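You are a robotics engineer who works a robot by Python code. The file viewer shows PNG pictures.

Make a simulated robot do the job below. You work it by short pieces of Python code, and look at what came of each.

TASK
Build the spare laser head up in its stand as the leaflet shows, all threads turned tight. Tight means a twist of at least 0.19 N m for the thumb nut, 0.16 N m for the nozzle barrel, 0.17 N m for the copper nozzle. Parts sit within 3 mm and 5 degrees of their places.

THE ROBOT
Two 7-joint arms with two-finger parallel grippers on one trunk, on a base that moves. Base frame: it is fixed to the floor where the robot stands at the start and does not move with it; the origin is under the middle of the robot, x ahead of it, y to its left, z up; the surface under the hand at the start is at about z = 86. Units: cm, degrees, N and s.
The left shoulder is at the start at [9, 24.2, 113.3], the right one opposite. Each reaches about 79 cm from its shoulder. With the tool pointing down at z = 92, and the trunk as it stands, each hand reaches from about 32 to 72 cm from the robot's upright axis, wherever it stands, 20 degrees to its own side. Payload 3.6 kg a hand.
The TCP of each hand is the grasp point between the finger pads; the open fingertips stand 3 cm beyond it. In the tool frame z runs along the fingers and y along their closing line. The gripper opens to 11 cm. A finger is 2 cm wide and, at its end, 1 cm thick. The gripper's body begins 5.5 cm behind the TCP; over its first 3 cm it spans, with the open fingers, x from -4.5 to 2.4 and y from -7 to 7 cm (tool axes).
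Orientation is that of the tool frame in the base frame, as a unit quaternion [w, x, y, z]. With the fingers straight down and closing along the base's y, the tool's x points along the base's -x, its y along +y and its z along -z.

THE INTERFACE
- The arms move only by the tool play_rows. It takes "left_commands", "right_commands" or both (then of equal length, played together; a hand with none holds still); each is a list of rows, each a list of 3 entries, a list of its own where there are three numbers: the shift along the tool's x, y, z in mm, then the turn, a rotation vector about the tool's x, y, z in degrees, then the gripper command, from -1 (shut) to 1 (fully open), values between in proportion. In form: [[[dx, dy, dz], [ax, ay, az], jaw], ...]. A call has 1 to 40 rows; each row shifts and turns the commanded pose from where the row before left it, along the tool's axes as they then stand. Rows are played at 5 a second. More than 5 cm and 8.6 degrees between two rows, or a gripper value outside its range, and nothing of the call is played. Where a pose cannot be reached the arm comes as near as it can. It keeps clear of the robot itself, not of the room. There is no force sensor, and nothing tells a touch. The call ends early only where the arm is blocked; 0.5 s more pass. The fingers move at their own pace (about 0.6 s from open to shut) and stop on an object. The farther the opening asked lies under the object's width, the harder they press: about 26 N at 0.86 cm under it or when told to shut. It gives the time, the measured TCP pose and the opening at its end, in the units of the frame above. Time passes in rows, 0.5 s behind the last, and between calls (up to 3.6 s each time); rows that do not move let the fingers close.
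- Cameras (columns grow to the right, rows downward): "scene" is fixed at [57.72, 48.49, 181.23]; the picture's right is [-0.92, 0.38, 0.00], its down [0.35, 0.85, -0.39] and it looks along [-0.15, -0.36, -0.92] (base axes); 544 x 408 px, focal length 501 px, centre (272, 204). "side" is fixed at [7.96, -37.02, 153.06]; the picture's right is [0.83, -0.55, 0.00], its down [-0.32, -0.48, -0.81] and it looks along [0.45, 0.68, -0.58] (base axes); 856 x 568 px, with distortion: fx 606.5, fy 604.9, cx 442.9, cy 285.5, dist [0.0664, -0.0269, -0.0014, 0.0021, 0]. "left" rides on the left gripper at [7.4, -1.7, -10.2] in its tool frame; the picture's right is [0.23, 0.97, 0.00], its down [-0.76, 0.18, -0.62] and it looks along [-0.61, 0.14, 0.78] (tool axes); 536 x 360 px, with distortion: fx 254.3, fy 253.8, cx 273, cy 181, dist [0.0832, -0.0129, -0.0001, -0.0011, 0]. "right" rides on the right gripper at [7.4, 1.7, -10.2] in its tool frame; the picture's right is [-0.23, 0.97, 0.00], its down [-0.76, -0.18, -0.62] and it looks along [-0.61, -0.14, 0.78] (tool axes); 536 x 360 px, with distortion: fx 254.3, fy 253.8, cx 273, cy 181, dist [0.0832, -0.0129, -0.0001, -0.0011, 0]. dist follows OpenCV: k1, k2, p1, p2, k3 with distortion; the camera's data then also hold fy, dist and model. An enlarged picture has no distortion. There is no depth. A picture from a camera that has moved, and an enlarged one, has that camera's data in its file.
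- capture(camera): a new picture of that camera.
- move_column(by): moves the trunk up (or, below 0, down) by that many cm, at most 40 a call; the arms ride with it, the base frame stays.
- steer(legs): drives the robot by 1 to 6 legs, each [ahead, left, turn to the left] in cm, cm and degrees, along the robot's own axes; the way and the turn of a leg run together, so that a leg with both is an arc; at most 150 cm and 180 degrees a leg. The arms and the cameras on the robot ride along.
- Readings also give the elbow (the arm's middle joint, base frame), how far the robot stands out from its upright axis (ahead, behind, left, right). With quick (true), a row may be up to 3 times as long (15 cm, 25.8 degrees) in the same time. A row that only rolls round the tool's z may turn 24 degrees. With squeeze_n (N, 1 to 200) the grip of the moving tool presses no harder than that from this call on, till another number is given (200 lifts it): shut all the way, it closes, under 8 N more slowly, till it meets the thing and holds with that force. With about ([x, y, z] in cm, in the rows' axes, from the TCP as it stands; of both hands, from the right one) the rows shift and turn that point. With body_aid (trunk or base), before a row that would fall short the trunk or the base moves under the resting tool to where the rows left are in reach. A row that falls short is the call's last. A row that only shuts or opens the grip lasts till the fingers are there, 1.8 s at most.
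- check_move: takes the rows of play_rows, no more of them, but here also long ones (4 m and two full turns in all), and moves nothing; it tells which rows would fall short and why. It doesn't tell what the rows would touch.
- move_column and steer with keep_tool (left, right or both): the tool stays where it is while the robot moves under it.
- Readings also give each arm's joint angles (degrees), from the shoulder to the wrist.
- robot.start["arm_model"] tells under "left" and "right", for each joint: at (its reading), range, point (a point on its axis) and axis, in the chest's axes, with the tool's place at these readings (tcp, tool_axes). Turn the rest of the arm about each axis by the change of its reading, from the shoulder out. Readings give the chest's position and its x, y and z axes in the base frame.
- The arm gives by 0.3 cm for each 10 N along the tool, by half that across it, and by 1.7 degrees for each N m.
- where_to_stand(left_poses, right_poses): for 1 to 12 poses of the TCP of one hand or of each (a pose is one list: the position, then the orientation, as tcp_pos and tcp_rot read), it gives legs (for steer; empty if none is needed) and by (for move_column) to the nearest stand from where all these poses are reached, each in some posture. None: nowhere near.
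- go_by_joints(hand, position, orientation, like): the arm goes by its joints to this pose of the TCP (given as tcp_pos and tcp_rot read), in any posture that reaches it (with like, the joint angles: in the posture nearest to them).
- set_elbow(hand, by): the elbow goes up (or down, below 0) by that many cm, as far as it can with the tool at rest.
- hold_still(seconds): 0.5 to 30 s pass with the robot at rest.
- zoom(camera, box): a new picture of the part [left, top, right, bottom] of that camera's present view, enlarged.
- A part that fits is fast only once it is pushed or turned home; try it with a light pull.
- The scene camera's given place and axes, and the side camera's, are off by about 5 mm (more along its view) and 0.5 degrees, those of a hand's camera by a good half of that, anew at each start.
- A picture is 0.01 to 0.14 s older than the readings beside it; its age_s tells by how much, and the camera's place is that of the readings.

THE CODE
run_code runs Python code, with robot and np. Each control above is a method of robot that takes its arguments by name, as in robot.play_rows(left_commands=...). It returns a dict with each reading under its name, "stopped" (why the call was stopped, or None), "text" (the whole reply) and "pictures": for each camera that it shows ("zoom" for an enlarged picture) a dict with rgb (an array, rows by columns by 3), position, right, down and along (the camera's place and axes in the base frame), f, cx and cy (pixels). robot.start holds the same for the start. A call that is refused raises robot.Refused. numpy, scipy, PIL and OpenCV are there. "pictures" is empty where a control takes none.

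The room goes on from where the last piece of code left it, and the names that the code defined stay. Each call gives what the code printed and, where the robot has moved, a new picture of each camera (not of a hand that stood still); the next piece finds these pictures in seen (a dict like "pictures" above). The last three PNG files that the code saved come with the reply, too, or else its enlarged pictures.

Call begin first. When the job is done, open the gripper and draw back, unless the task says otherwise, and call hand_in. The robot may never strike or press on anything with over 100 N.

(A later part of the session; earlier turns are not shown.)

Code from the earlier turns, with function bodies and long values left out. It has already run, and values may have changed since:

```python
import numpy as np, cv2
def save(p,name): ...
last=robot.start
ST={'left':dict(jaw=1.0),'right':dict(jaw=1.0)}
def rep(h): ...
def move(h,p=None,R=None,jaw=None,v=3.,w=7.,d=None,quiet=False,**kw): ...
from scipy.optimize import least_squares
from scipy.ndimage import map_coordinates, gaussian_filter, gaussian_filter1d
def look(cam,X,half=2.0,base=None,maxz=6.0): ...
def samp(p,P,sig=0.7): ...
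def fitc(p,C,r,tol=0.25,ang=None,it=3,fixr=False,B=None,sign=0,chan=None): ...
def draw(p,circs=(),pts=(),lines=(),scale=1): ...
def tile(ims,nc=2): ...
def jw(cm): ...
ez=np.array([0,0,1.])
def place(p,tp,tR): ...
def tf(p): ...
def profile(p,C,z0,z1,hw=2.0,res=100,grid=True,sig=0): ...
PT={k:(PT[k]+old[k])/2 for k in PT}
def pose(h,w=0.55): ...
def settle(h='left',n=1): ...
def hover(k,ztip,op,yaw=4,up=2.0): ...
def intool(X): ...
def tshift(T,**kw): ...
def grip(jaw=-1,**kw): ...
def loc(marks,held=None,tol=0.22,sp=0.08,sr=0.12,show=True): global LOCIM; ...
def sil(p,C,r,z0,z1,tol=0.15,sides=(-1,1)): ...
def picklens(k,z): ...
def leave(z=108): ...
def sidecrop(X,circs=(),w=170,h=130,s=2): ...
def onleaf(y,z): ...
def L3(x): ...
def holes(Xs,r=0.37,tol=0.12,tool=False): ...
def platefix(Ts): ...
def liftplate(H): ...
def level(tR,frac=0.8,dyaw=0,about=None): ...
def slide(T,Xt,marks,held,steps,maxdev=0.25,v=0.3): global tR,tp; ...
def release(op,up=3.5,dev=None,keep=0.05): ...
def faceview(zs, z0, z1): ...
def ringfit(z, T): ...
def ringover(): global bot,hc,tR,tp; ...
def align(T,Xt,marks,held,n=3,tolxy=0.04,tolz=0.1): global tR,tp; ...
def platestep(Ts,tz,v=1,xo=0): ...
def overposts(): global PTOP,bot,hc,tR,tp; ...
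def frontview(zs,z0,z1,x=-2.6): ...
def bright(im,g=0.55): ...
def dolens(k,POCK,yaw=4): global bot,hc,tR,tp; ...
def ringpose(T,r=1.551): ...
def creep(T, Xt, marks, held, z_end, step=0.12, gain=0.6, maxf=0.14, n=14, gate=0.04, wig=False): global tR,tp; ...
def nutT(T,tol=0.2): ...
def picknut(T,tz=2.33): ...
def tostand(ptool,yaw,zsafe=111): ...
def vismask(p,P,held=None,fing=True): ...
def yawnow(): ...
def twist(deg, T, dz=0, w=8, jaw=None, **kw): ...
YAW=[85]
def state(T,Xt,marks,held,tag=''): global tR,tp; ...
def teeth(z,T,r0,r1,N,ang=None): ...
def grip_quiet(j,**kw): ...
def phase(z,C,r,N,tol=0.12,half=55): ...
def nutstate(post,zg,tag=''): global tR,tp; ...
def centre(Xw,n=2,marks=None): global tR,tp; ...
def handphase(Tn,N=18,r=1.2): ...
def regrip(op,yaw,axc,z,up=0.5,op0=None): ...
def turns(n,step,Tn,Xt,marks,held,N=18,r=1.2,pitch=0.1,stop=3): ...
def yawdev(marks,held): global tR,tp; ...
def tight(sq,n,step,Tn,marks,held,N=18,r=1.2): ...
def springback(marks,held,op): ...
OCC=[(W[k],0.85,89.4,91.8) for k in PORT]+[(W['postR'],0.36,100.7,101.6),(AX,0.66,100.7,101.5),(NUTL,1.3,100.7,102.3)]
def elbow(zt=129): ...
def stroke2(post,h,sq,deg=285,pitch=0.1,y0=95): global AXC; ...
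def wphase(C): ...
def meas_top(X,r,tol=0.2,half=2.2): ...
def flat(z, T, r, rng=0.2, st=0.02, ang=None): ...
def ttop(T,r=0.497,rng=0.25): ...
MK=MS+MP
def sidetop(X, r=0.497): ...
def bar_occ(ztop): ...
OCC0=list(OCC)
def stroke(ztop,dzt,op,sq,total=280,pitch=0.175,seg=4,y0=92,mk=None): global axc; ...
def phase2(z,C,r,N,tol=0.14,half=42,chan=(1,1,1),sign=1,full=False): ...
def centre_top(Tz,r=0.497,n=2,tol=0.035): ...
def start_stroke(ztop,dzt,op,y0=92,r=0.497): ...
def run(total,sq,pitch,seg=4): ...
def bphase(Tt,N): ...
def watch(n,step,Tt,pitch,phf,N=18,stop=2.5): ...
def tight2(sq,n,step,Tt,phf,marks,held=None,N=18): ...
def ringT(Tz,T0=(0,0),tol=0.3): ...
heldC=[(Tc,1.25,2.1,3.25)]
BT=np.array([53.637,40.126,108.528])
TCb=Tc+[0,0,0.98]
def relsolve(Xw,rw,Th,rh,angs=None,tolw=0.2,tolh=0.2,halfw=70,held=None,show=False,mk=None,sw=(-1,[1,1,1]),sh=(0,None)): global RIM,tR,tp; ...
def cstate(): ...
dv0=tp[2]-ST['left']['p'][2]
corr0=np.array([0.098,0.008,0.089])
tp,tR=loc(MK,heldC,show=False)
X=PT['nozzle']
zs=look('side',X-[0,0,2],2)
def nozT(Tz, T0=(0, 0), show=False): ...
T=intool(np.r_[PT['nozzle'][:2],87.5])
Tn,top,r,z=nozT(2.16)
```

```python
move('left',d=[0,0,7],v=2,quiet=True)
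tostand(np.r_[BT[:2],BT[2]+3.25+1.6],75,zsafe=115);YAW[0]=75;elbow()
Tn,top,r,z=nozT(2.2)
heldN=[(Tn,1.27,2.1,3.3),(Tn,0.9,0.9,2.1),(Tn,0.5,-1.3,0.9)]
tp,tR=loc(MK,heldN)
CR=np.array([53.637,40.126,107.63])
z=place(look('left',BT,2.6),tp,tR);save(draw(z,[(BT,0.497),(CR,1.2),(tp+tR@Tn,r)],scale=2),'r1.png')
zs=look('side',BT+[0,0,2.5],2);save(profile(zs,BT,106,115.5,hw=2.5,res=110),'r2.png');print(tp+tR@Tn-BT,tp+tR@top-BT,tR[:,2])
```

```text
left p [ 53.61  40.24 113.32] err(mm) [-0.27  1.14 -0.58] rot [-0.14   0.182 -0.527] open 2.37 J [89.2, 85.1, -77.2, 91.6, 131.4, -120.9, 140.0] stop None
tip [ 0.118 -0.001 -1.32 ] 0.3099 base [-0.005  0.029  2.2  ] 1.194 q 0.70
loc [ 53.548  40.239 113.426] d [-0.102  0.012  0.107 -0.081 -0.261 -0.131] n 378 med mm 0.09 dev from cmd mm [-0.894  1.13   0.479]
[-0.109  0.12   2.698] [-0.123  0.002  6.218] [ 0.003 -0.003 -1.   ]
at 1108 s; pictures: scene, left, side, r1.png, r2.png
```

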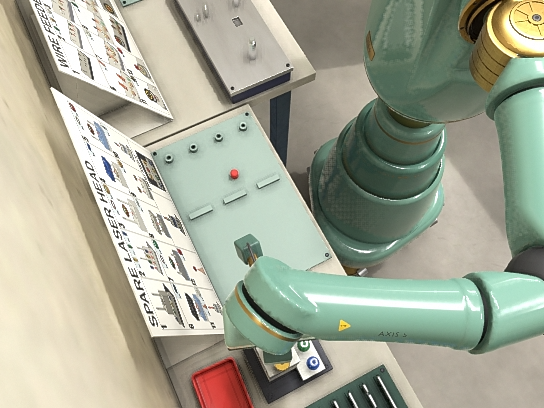

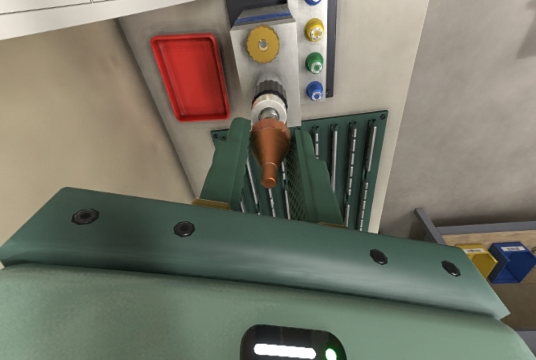

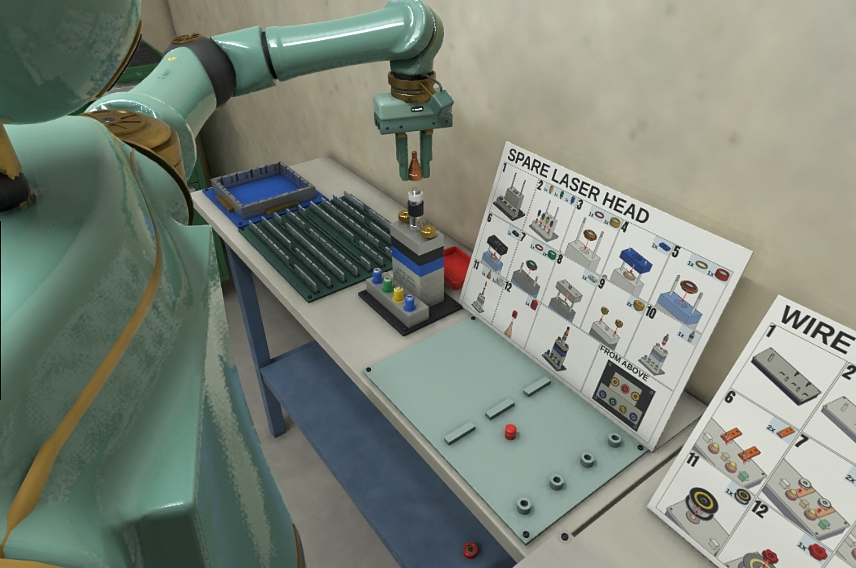

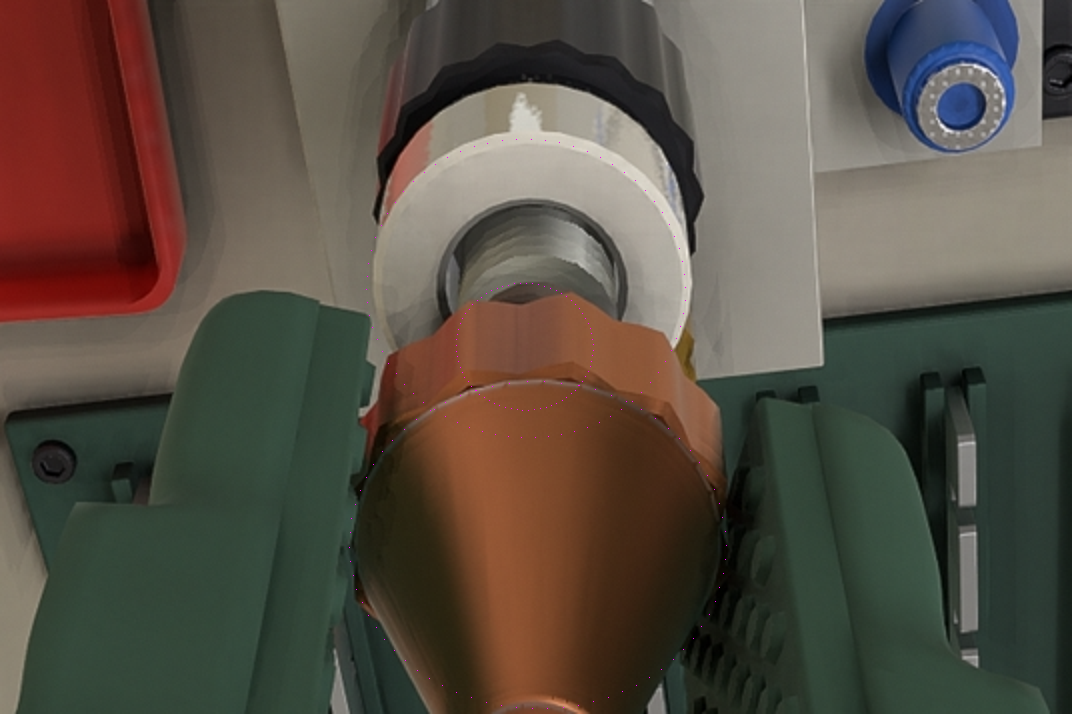

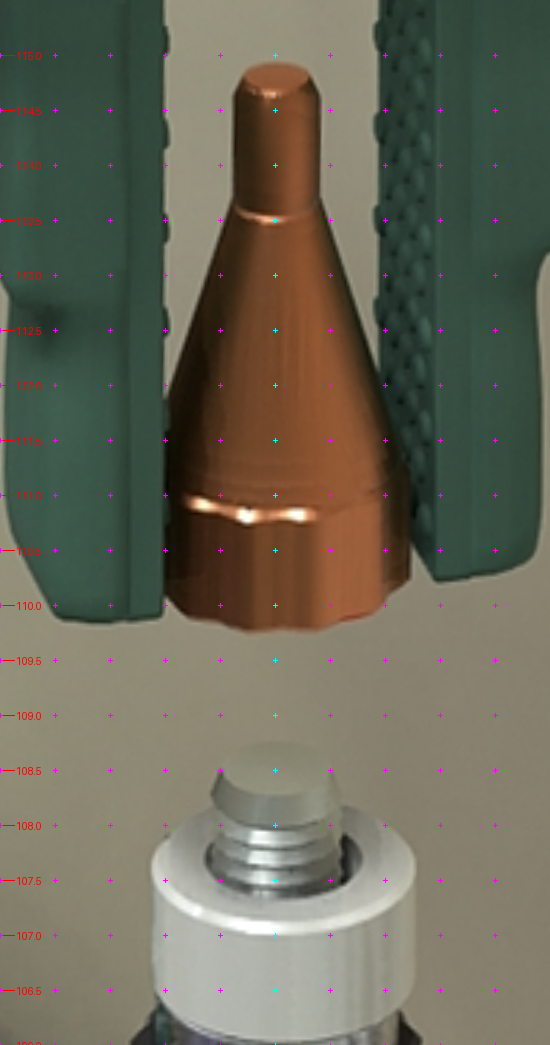

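```python
TNtip=np.array([0.04,0.013,-1.23]);TNbot=np.array([0.04,0.018,3.21]);CR=np.r_[BT[:2]+0.06*np.array([0.86,-0.51]),107.62]
KB=np.r_[BT[:2],103.85]
def tipside(X):
    zs=look('side',X,2);o,a=sil(zs,X,0.39,X[2]-1.0,X[2]-0.3,tol=0.2);X=X+a*o.mean()
    zz=np.linspace(-0.3,0.5,81);P=X+zz[:,None,None]*ez+np.linspace(-0.08,0.08,5)[None,:,None]*a
    I=samp(zs,P,0.5).mean(1);g=-gaussian_filter1d(I[:,0]-I[:,1],1.5,order=1);w=np.clip(g-0.6*g.max(),0,None)
    el=(zs['position'][2]-X[2])/np.linalg.norm((X-zs['position'])[:2]);return X+ez*((zz*w).sum()/w.sum()-0.305*el),zs
def nstate(show=True,hw=60):
    global tp,tR,RIM
    tp,tR=loc(MK,heldN,show=False)
    z=place(look('left',CR,2.0),tp,tR);az=np.degrees(np.arctan2(*(z['position']-CR)[1::-1]));ang=az+np.arange(-hw,hw+1,3.)
    Xw=CR-[0,0,0.9]
    C,r_,f=fitc(z,Xw,1.2,0.22,ang=ang,fixr=True,sign=-1,chan=[1,1,1]);d1=C-z['position'];d1/=np.linalg.norm(d1)
    X=tp+tR@TNtip;C2,zs=tipside(X);d2=C2-zs['position'];d2/=np.linalg.norm(d2)
    M=np.vstack([np.eye(3)-np.outer(d1,d1),np.eye(3)-np.outer(d2,d2)]);b=np.r_[M[:3]@(Xw-z['position']),M[3:]@(zs['position']-X)]
    s=np.linalg.lstsq(M,b,rcond=None)[0];tp=tp+s;e=tp+tR@TNbot-BT
    RIM=[draw(z,[(C,1.2)]),sidecrop(X-[0,0,3],[(C2,0.3)],h=200)]
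    print('corr',s,'res %.3f q %.2f'%(np.linalg.norm(M@s-b),f),'bottom rel',e,'dev',10*(tp-ST['left']['p']));return e
e=nstate()
for i in range(3):
    move('left',d=[-0.8*e[0],-0.8*e[1],-(e[2]-0.35)],v=0.5,quiet=True);settle();e=nstate()
    if np.linalg.norm(e[:2])<0.05: break
save(tile(RIM),'r1.png')
```

```text
corr [ 0.118 -0.03   0.133] res 0.042 q 1.00 bottom rel [0.01  0.041 1.82 ] dev [0.287 0.838 1.803]
corr [ 0.131 -0.036  0.107] res 0.043 q 1.00 bottom rel [ 0.03  -0.044  0.406] dev [0.551 0.332 2.362]
corr [ 0.128 -0.036  0.108] res 0.047 q 1.00 bottom rel [ 0.014 -0.009  0.284] dev [0.632 0.336 1.701]
at 1110 s; pictures: scene, left, side, r1.png
```

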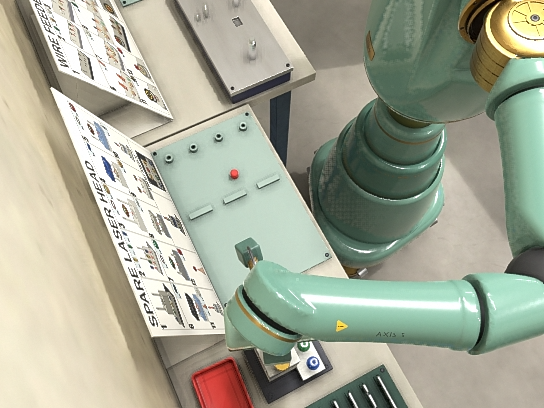

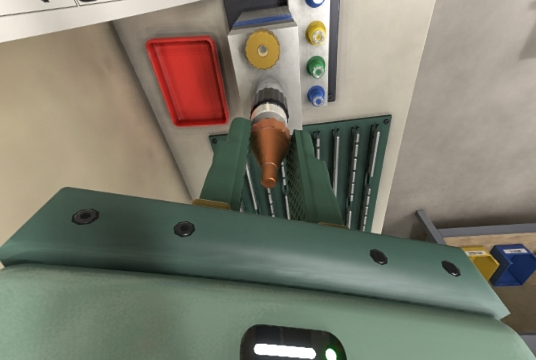

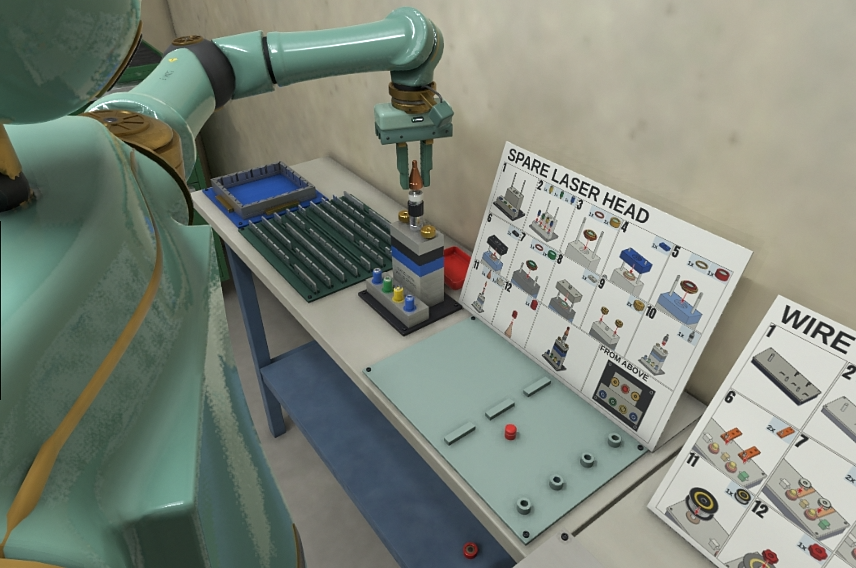

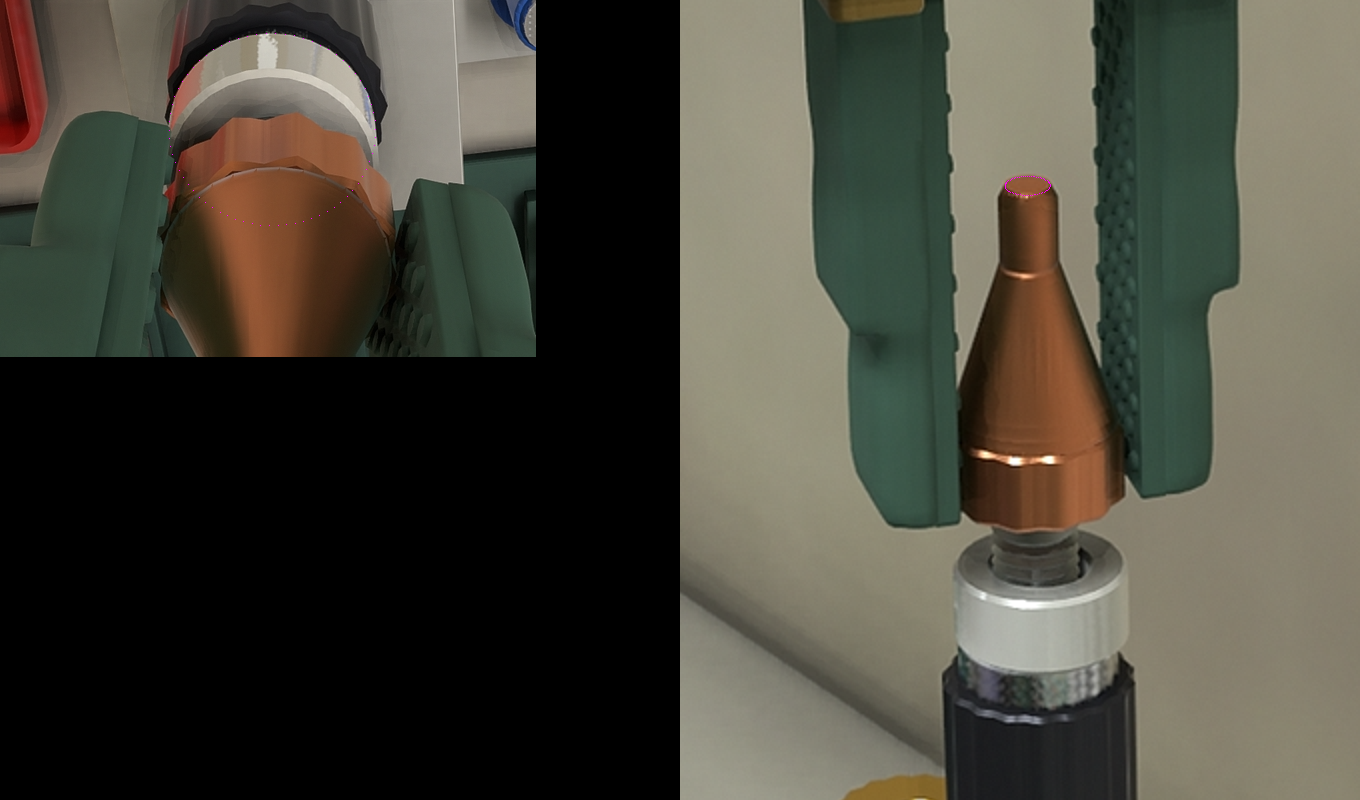

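```python
dv0=0.19
for dz in (0.2,0.12,0.12,0.12,0.1,0.1):
    k=0.7 if e[2]>0 else 0.3
    move('left',d=[-k*e[0],-k*e[1],-dz],v=0.15,quiet=True);settle();e=nstate(hw=50)
    f=tp[2]-ST['left']['p'][2]-dv0
    if f>0.11: print('resistance',f);break
Tn,top,r,z=nozT(2.16)
zs=look('side',BT+[0,0,2.5],2);save(profile(zs,BT,106,113.5,hw=2.5,res=110),'r2.png')
```

```text
corr [ 0.137 -0.03   0.126] res 0.042 q 1.00 bottom rel [-0.01   0.026  0.11 ] dev [0.466 0.609 1.966]
corr [ 0.132 -0.028  0.13 ] res 0.043 q 1.00 bottom rel [ 0.024  0.015 -0.049] dev [0.739 0.663 1.576]
corr [ 0.115 -0.031  0.116] res 0.037 q 1.00 bottom rel [-0.036 -0.016 -0.09 ] dev [0.201 0.398 2.359]
corr [ 0.101 -0.015  0.126] res 0.033 q 1.00 bottom rel [-0.038  0.018 -0.118] dev [0.044 0.654 3.282]
resistance 0.13824679507234577
tip [ 0.142 -0.013 -1.36 ] 0.3023 base [0.039 0.007 2.16 ] 1.1698 q 0.77
at 1113 s; pictures: scene, left, side, r2.png
```

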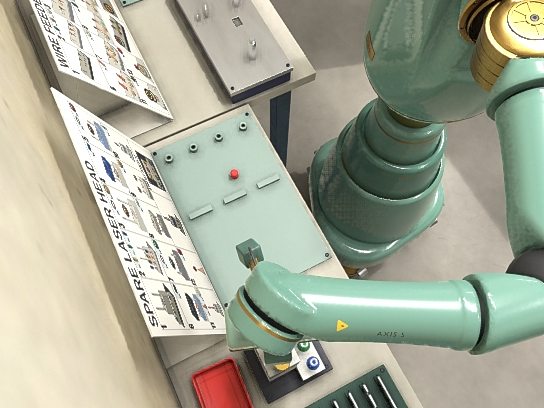

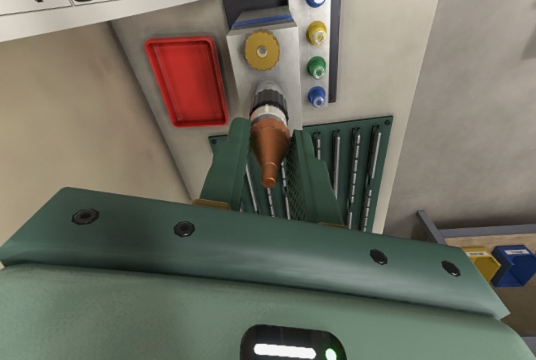

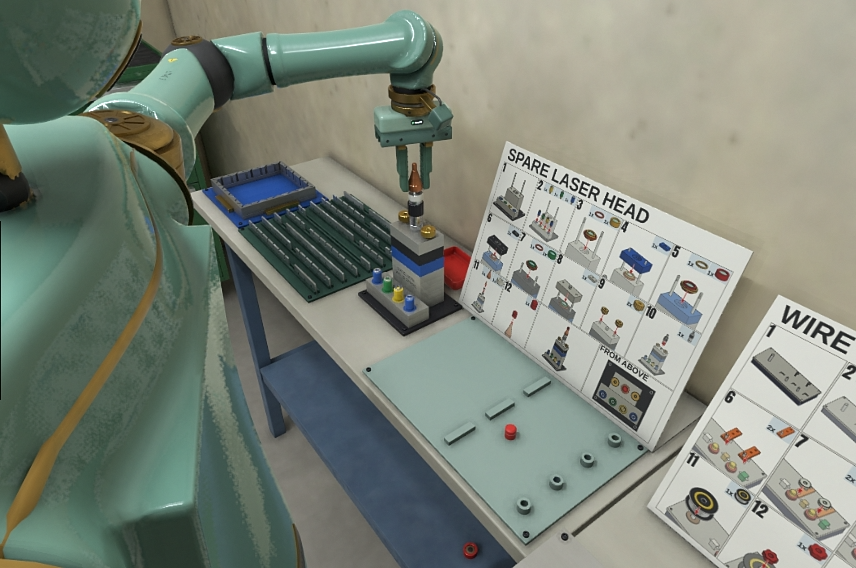

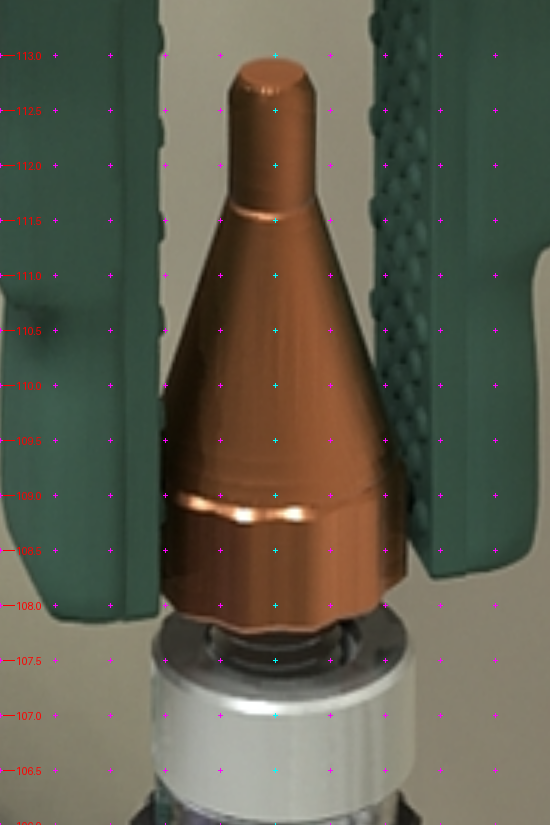

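```python
move('left',d=[0.03,-0.02,-0.03],quiet=True);settle();e=nstate(hw=50)
NT=np.r_[BT[:2],112.8];print(tipside(NT)[0])
for st in (40,105,30):
    twist(st,TNbot,0,w=8);move('left',d=[0,0,-0.15*st/360],quiet=True);settle()
    X,zs=tipside(NT);tp,tR=loc(MK,heldN,show=False);print(YAW[0],'tip',X,'loc',tp,'dev',10*(tp-ST['left']['p']));nozT(2.16)
save(profile(zs,BT,106,113.5,hw=2.5,res=110),'r2.png')
```

```text
corr [ 0.131 -0.009  0.102] res 0.032 q 1.00 bottom rel [ 0.023  0.047 -0.342] dev [0.402 1.164 1.341]
[ 53.642  40.123 112.646]
35 tip [ 53.643  40.123 112.624] loc [ 53.579  40.181 111.273] dev [-0.728  1.092  0.276]
tip [ 0.153 -0.001 -1.36 ] 0.3118 base [0.036 0.01  2.16 ] 1.1564 q 0.80
-70 tip [ 53.73   40.071 112.583] loc [ 53.576  39.997 111.226] dev [-0.298 -0.227  0.242]
tip [ 0.15  -0.018 -1.36 ] 0.2999 base [0.053 0.002 2.16 ] 1.1622 q 0.67
-100 tip [ 53.644  40.122 112.571] loc [ 53.506  39.989 111.253] dev [-0.78  -0.373  0.645]
tip [ 0.141 -0.002 -1.36 ] 0.2896 base [0.058 0.004 2.16 ] 1.1534 q 0.80
at 1122 s; pictures: scene, left, side, r2.png
```

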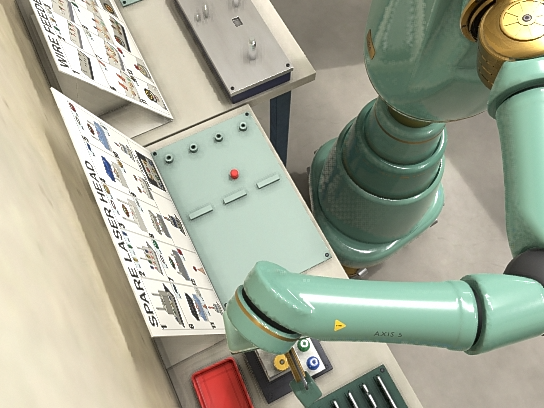

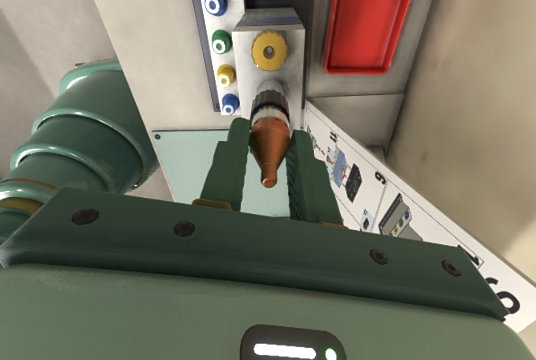

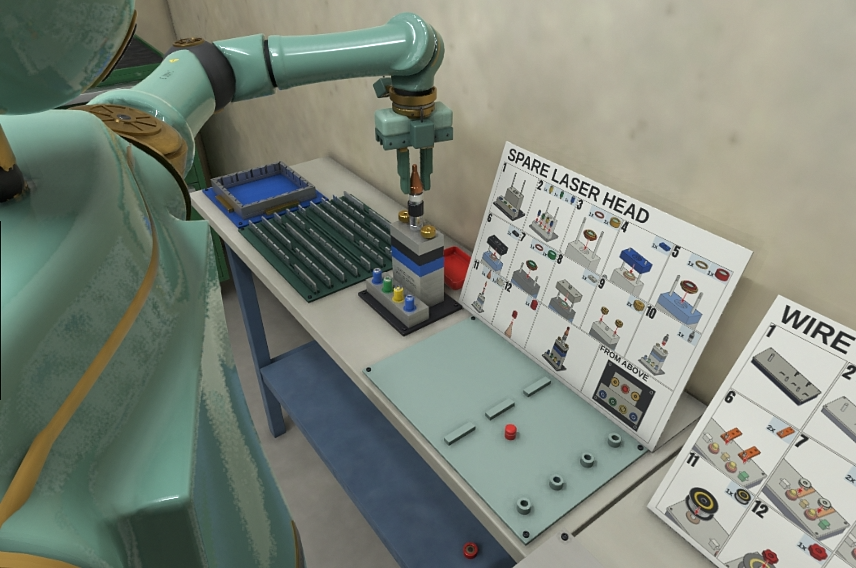

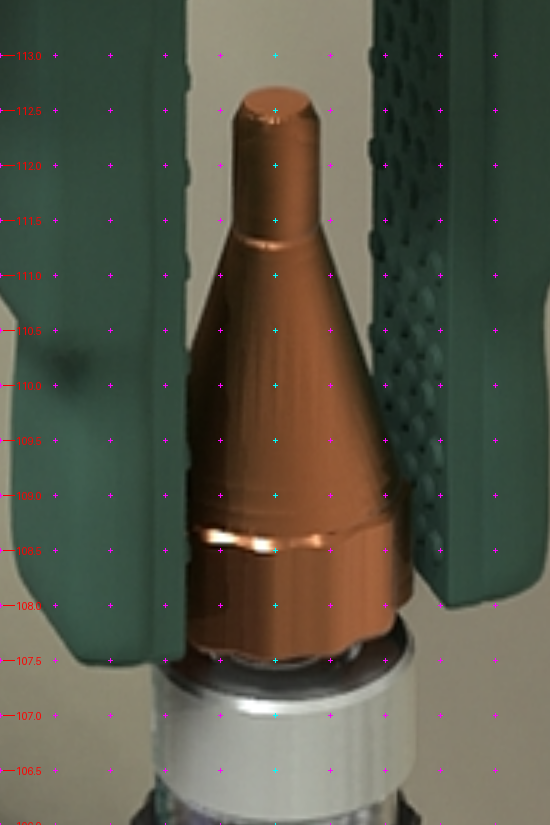

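```python
move('left',d=[0,0,0.15],v=0.1,quiet=True);settle()
X,zs=tipside(NT);tp,tR=loc(MK,heldN,show=False);print('pull tip',X,'loc',tp,'dev',10*(tp-ST['left']['p']));nozT(2.16)
caught=X[2]<112.62
move('left',d=[0,0,-0.2],v=0.1,quiet=True);settle()
X,zs=tipside(NT);tp,tR=loc(MK,heldN,show=False);print('push tip',X,'loc',tp,'dev',10*(tp-ST['left']['p']),caught)
twist(88,TNbot,0,w=8);move('left',d=[0,0,-0.035],quiet=True);settle();rep('left');nozT(2.16)
```

```text
pull tip [ 53.639  40.125 112.569] loc [ 53.506  39.998 111.266] dev [-0.781 -0.29  -0.725]
tip [ 0.145 -0.    -1.36 ] 0.2902 base [0.051 0.007 2.16 ] 1.1611 q 0.75
push tip [ 53.638  40.125 112.568] loc [ 53.504  40.004 111.253] dev [-0.794 -0.224  1.144] True
left p [ 53.34  40.2  111.23] err(mm) [-2.315  1.135  1.262] rot [ 0.138  0.335 -0.833] open 2.29 J [68.4, 84.8, -59.7, 92.5, 127.3, -117.2, -124.9] stop None
tip [ 0.299 -0.014 -1.36 ] 0.2972 base [0.226 0.007 2.16 ] 1.1479 q 0.84
at 1127 s; pictures: scene, left, side, 6321_zoom.png, 6322_zoom.png, 6327_zoom.png
```

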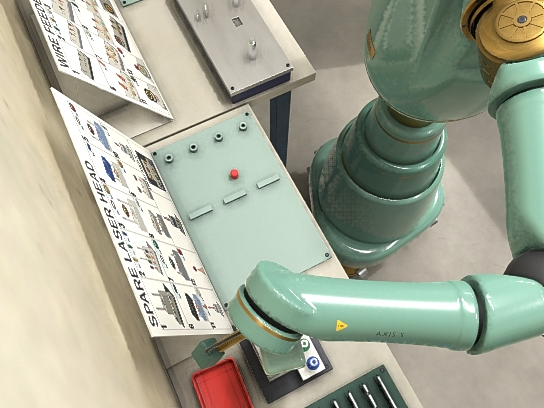

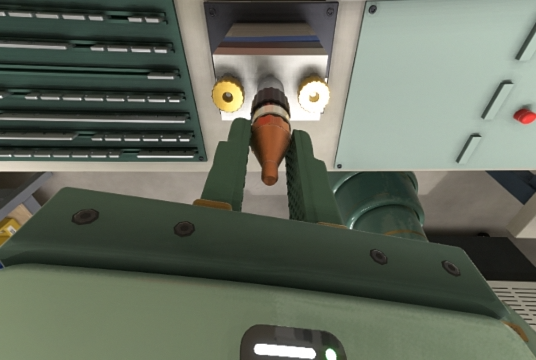

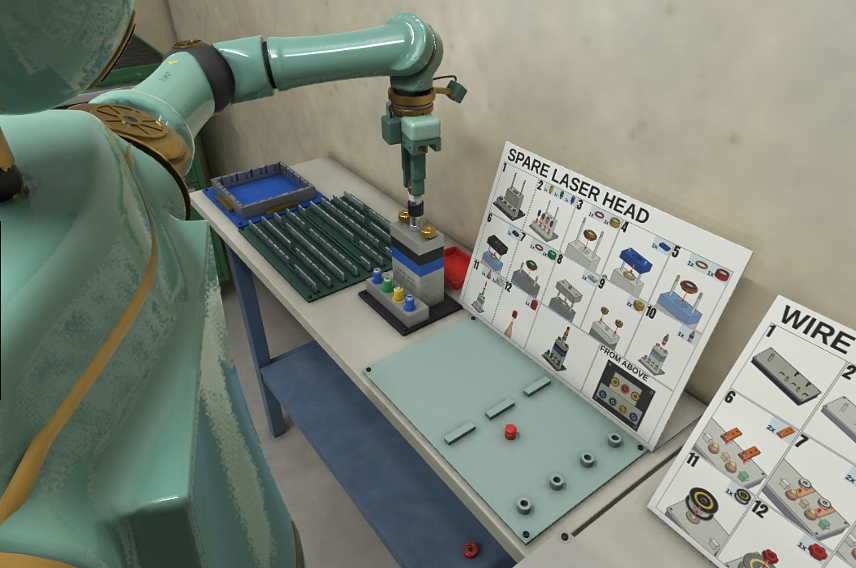

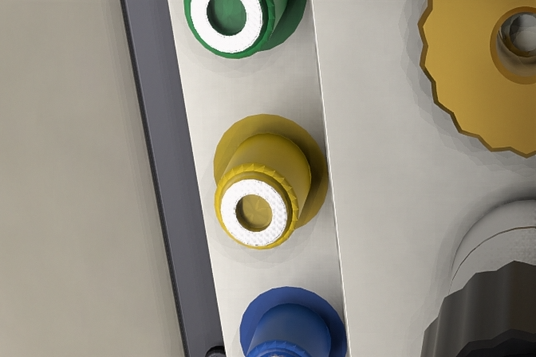

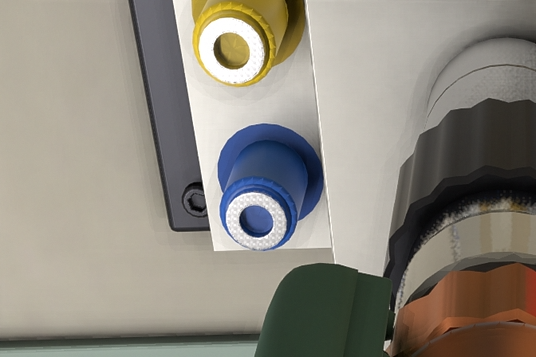

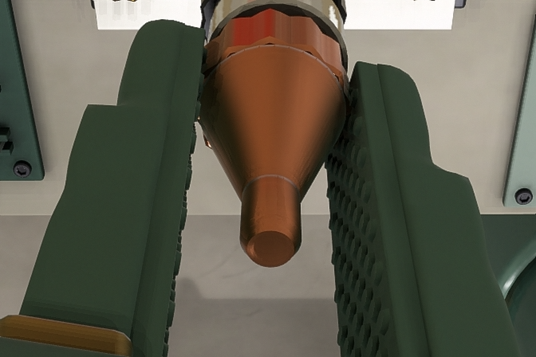

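```python
grip_quiet(jw(3.5),squeeze_n=200);twist(YAW[0]-75,np.zeros(3),0,w=20);settle()
X,zs=tipside(NT);print(X)
def ncentre(n=2,dzb=2.2,tol=0.04):
    # centre the hand on the nozzle; dzb: wanted tool z of the cone's base
    X,zs=tipside(NT);tp,tR=loc(MK,show=False);Tz=tp[2]+0.11-(X[2]-3.44)
    if abs(Tz-dzb)>0.05:
        move('left',d=[0,0,dzb-Tz],quiet=True);settle();tp,tR=loc(MK,show=False);Tz=tp[2]+0.11-(X[2]-3.44)
    B=[]
    for i in range(n+1):
        p,R=pose('left');z=tf(look('left',p+R@np.array([0,0,Tz-2]),2.6));C,r_,f=flat(z,np.array([0,0,Tz-3.44]),0.3,0.3)
        B.append(ST['left']['p']+ST['left']['R']@[C[0],C[1],0])
        if i==n or np.linalg.norm(C[:2])<tol: break
        move('left',np.mean(B,0),quiet=True);settle()
    print('tip z %.3f'%X[2],'Tz %.2f'%Tz,'off',C[:2],round(r_,3));return np.r_[C[:2],Tz]
def nphase(Tn,N=12):
    p,R=pose('left');z=tf(look('left',p+R@(Tn+[0,0,0.5]),1.7));return phase2(z,Tn+[0,0,0.95],1.18,N,tol=0.16,half=48,chan=(-1,0,1),sign=1)
OCC[:]=OCC0+bar_occ(108.52)+[(BT,1.27,106.7,109.4),(BT,0.9,109.4,110.6),(BT,0.5,110.6,112.6)]
Tn=ncentre()
for N in (11,12,13): print(N,nphase(Tn,N))
save(profile(zs,BT,106,113.5,hw=2.5,res=110),'r2.png');rep('left')
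```

```text
[ 53.641  40.123 112.539]
tip z 112.537 Tz 2.16 off [-0.003 -0.023] 0.311
11 (np.float64(12.315496963194285), np.float64(0.0339235631188843))
12 (np.float64(10.315684334562993), np.float64(0.03916863437252306))
13 (np.float64(8.620325942470531), np.float64(0.035278301912669396))
left p [ 53.62  40.13 111.11] err(mm) [-0.154 -0.329  0.062] rot [-0.021 -0.161 -0.527] open 3.52 J [71.6, 85.0, -64.1, 92.3, 126.0, -114.5, 136.9] stop None
at 1133 s; pictures: scene, left, side, r2.png
```

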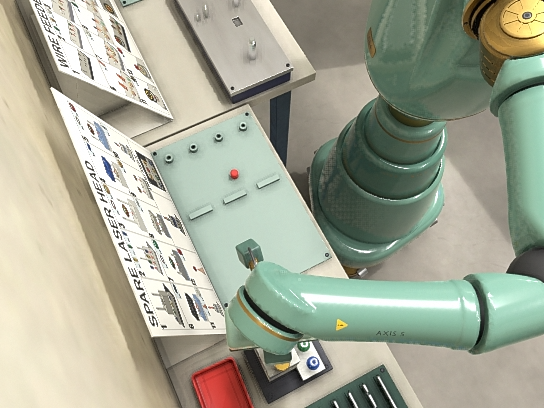

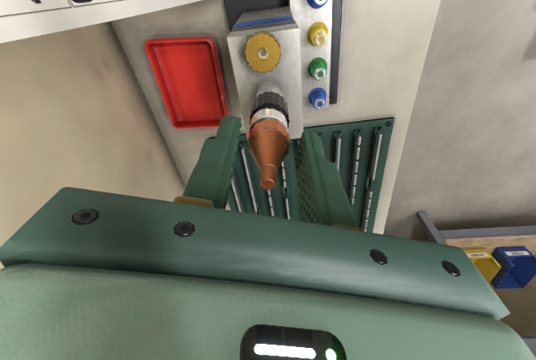

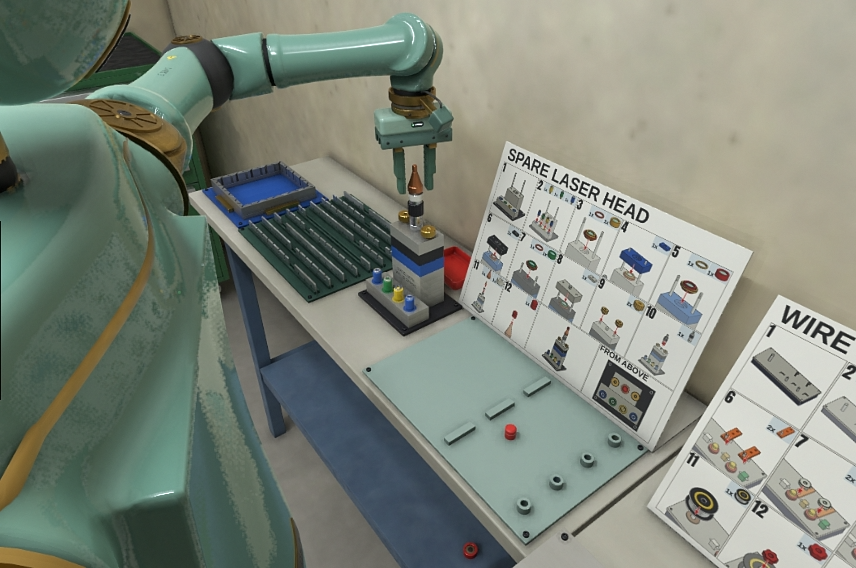

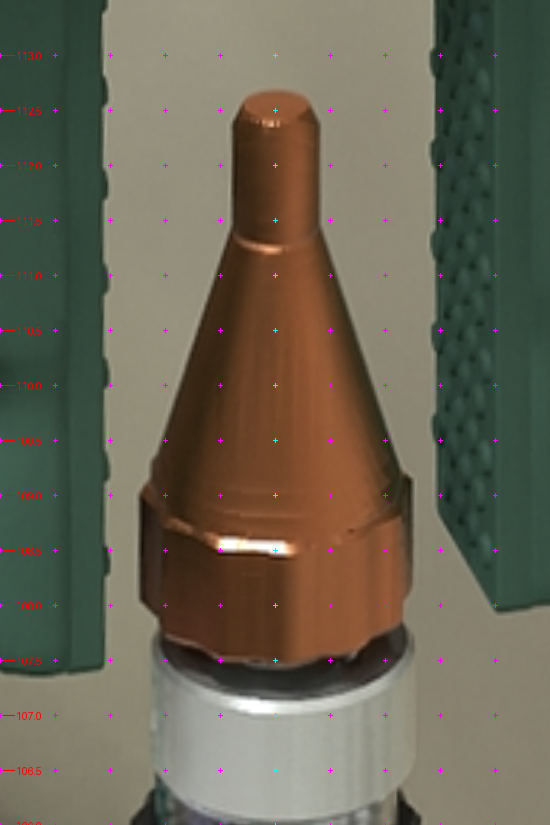

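```python
for k in range(3):
    run(263,12,0.15)
    grip_quiet(jw(3.6),squeeze_n=200);twist(YAW[0]-75,np.zeros(3),0,w=20);settle()
    if last['left_elbow'][2]<123: elbow(129)
    NT[2]=tipside(NT)[0][2]-0.05
    Tn=ncentre()
X,zs=tipside(NT);save(profile(zs,BT,106,113.5,hw=2.5,res=110),'r2.png');rep('left')
```

```text
left p [ 53.73  40.02 111.08] err(mm) [ 0.946 -1.429  0.857] rot [-0.122 -0.106 -1.061] open 2.29 J [56.4, 83.7, -47.7, 92.1, 125.3, -116.7, -125.5] stop None
tip z 112.432 Tz 2.18 off [-0.019 -0.004] 0.313
left p [ 53.7   40.06 111.07] err(mm) [ 0.646 -1.029  1.853] rot [-0.146 -0.449 -0.833] open 2.3 J [46.8, 82.8, -36.9, 92.2, 124.7, -118.3, -124.8] stop None
tip z 112.326 Tz 2.24 off [ 0.06  -0.014] 0.312
left p [ 53.72  40.26 110.77] err(mm) [ 0.797  0.572 -0.051] rot [ 0.098 -0.237 -0.718] open 2.28 J [42.8, 81.6, -32.5, 91.9, 124.2, -119.5, -124.2] stop None
tip z 112.223 Tz 2.19 off [-0.056 -0.044] 0.305
left p [ 53.45  40.24 110.86] err(mm) [-1.432  0.421  0.849] rot [ 0.     0.    -0.687] open 3.58 J [56.6, 83.7, -49.2, 91.8, 124.6, -115.4, 136.9] stop None
at 1181 s; pictures: scene, left, side, r2.png
```

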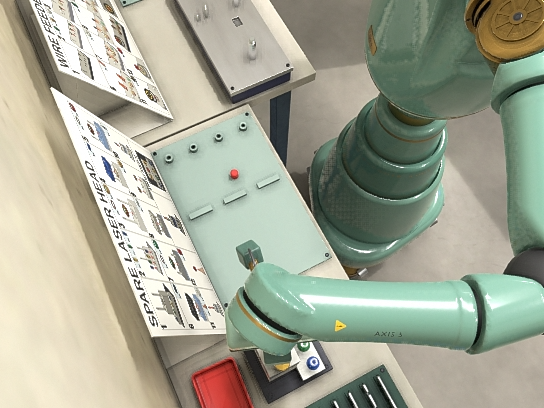

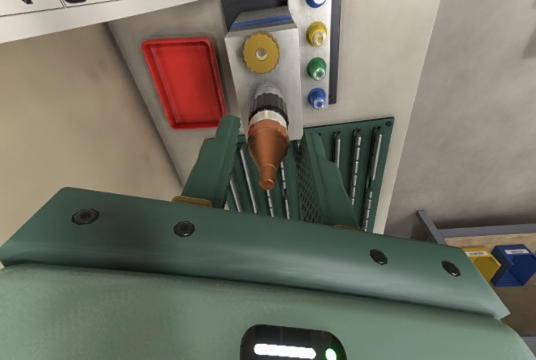

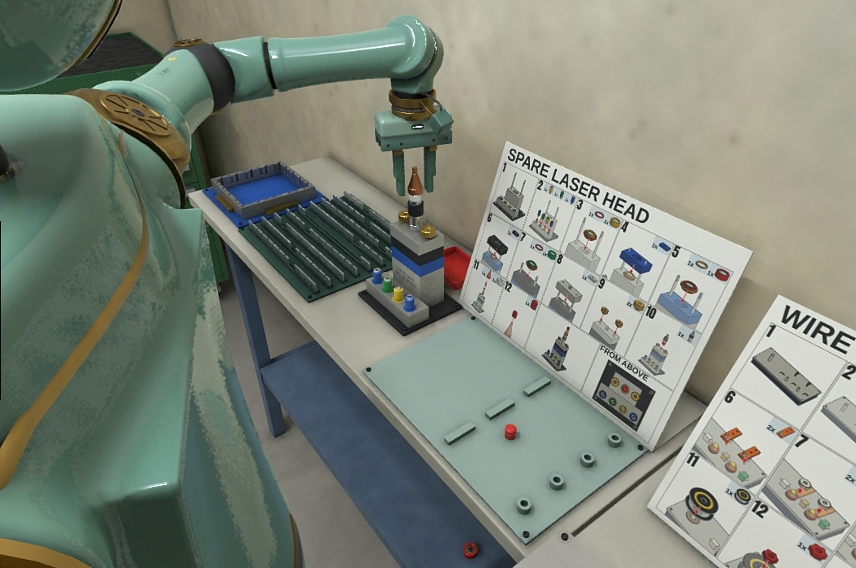

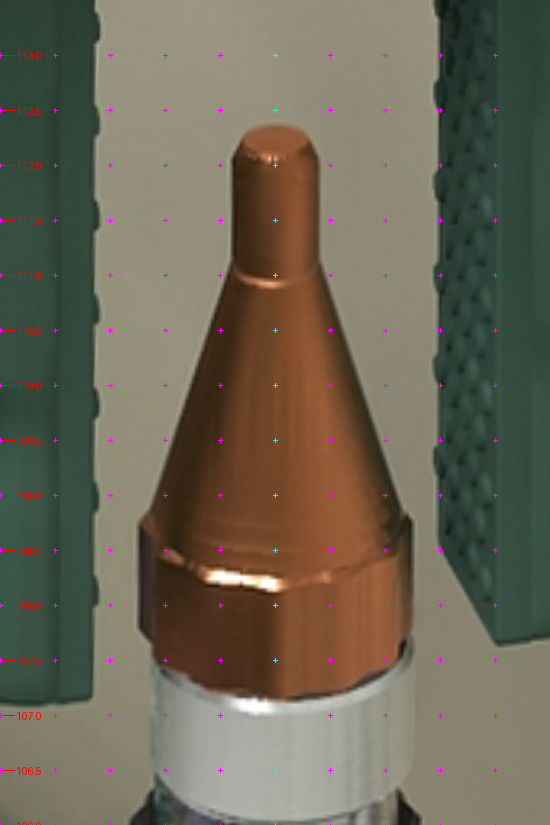

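```python
move('left',d=[0.03,0.03,0.08],quiet=True);settle()
grip_quiet(-1,squeeze_n=12);settle()
def nT(Tz):
    p,R=pose('left');z=tf(look('left',p+R@np.array([0,0,Tz-2]),2.6));C,r_,f=flat(z,np.array([0,0,Tz-3.44]),0.3,0.3);return np.r_[C[:2],Tz]
def nph(Tn,N=12): return nphase(nT(Tn[2]),N)
Tn=nT(2.27);print(Tn)
twist(23,np.zeros(3),0,w=8);settle()
s=watch(10,23,Tn,0.15,nph,N=12,stop=4);print(s,nT(2.27));rep('left')
```

```text
[0.067 0.025 2.27 ]
yaw 29.0 slip -6.9 (0.039) 2.31 [-0.023  0.052  0.045]
True [0.013 0.004 2.27 ]
left p [ 53.6   40.28 110.9 ] err(mm) [-0.232  0.521  0.449] rot [-0.082 -0.14  -0.511] open 2.31 J [54.0, 83.5, -46.1, 91.7, 124.6, -115.7, 91.2] stop None
at 1186 s; pictures: scene, left, side, 6486_zoom.png, 6488_zoom.png, 6490_zoom.png
```

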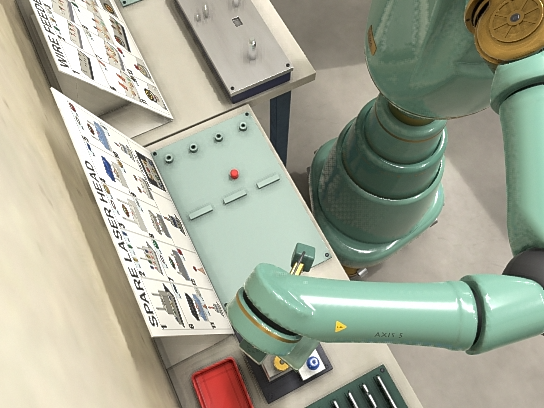

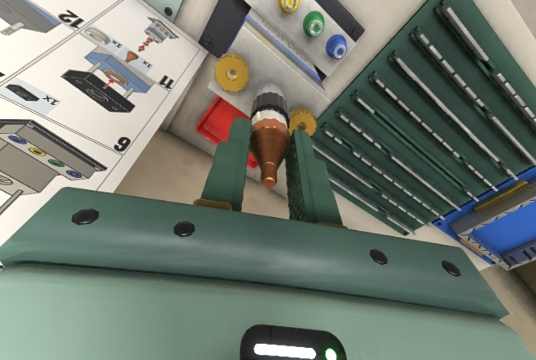

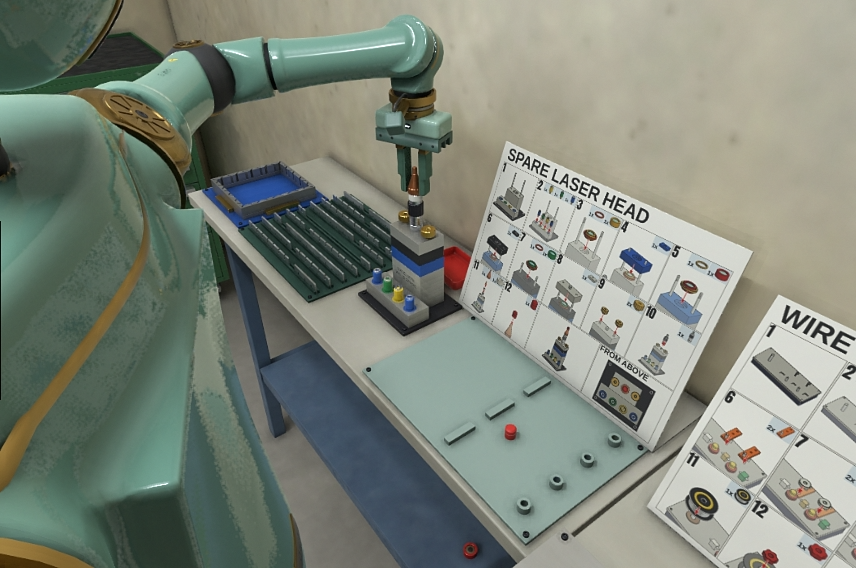

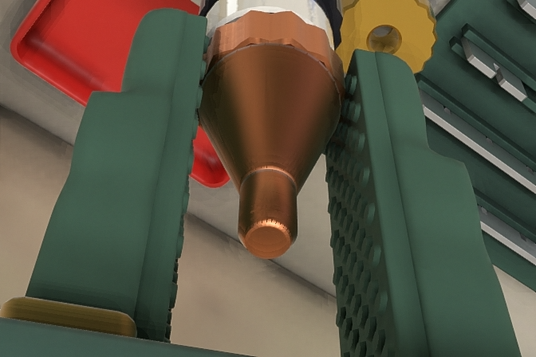

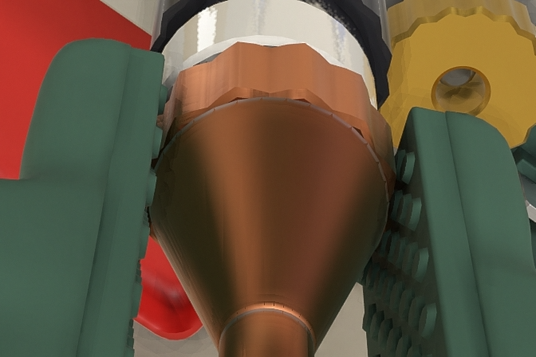

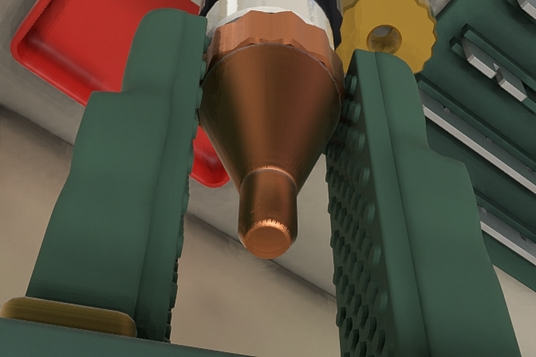

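```python
y=tight2(12,6,6,Tn,nph,MK,None,N=12);print(nT(2.27))
```

```text
y0 -0.42
sq 12 yaw 23.0 slip 0.0 of 6 part turned 6.0 windup -0.58 op 2.31 amp 0.039 tcp [ 53.442  40.222 110.938]
sq 12 yaw 17.0 slip 0.4 of 6 part turned 11.6 windup -0.25 op 2.31 amp 0.039 tcp [ 53.438  40.213 110.943]
sq 12 yaw 11.0 slip 0.1 of 6 part turned 17.5 windup -0.48 op 2.31 amp 0.039 tcp [ 53.461  40.193 110.932]
sq 12 yaw 5.0 slip 0.8 of 6 part turned 22.7 windup -0.47 op 2.31 amp 0.039 tcp [ 53.464  40.181 110.912]
sq 12 yaw -1.0 slip 1.7 of 6 part turned 27.0 windup -0.52 op 2.32 amp 0.040 tcp [ 53.445  40.208 110.893]
sq 12 yaw -7.0 slip 6.2 of 6 part turned 26.8 windup -0.08 op 2.37 amp 0.040 tcp [ 53.469  40.201 110.914]
[-0.07  0.    2.27]
at 1193 s; pictures: scene, left, side, 6585_zoom.png, 6586_zoom.png, 6588_zoom.png
```

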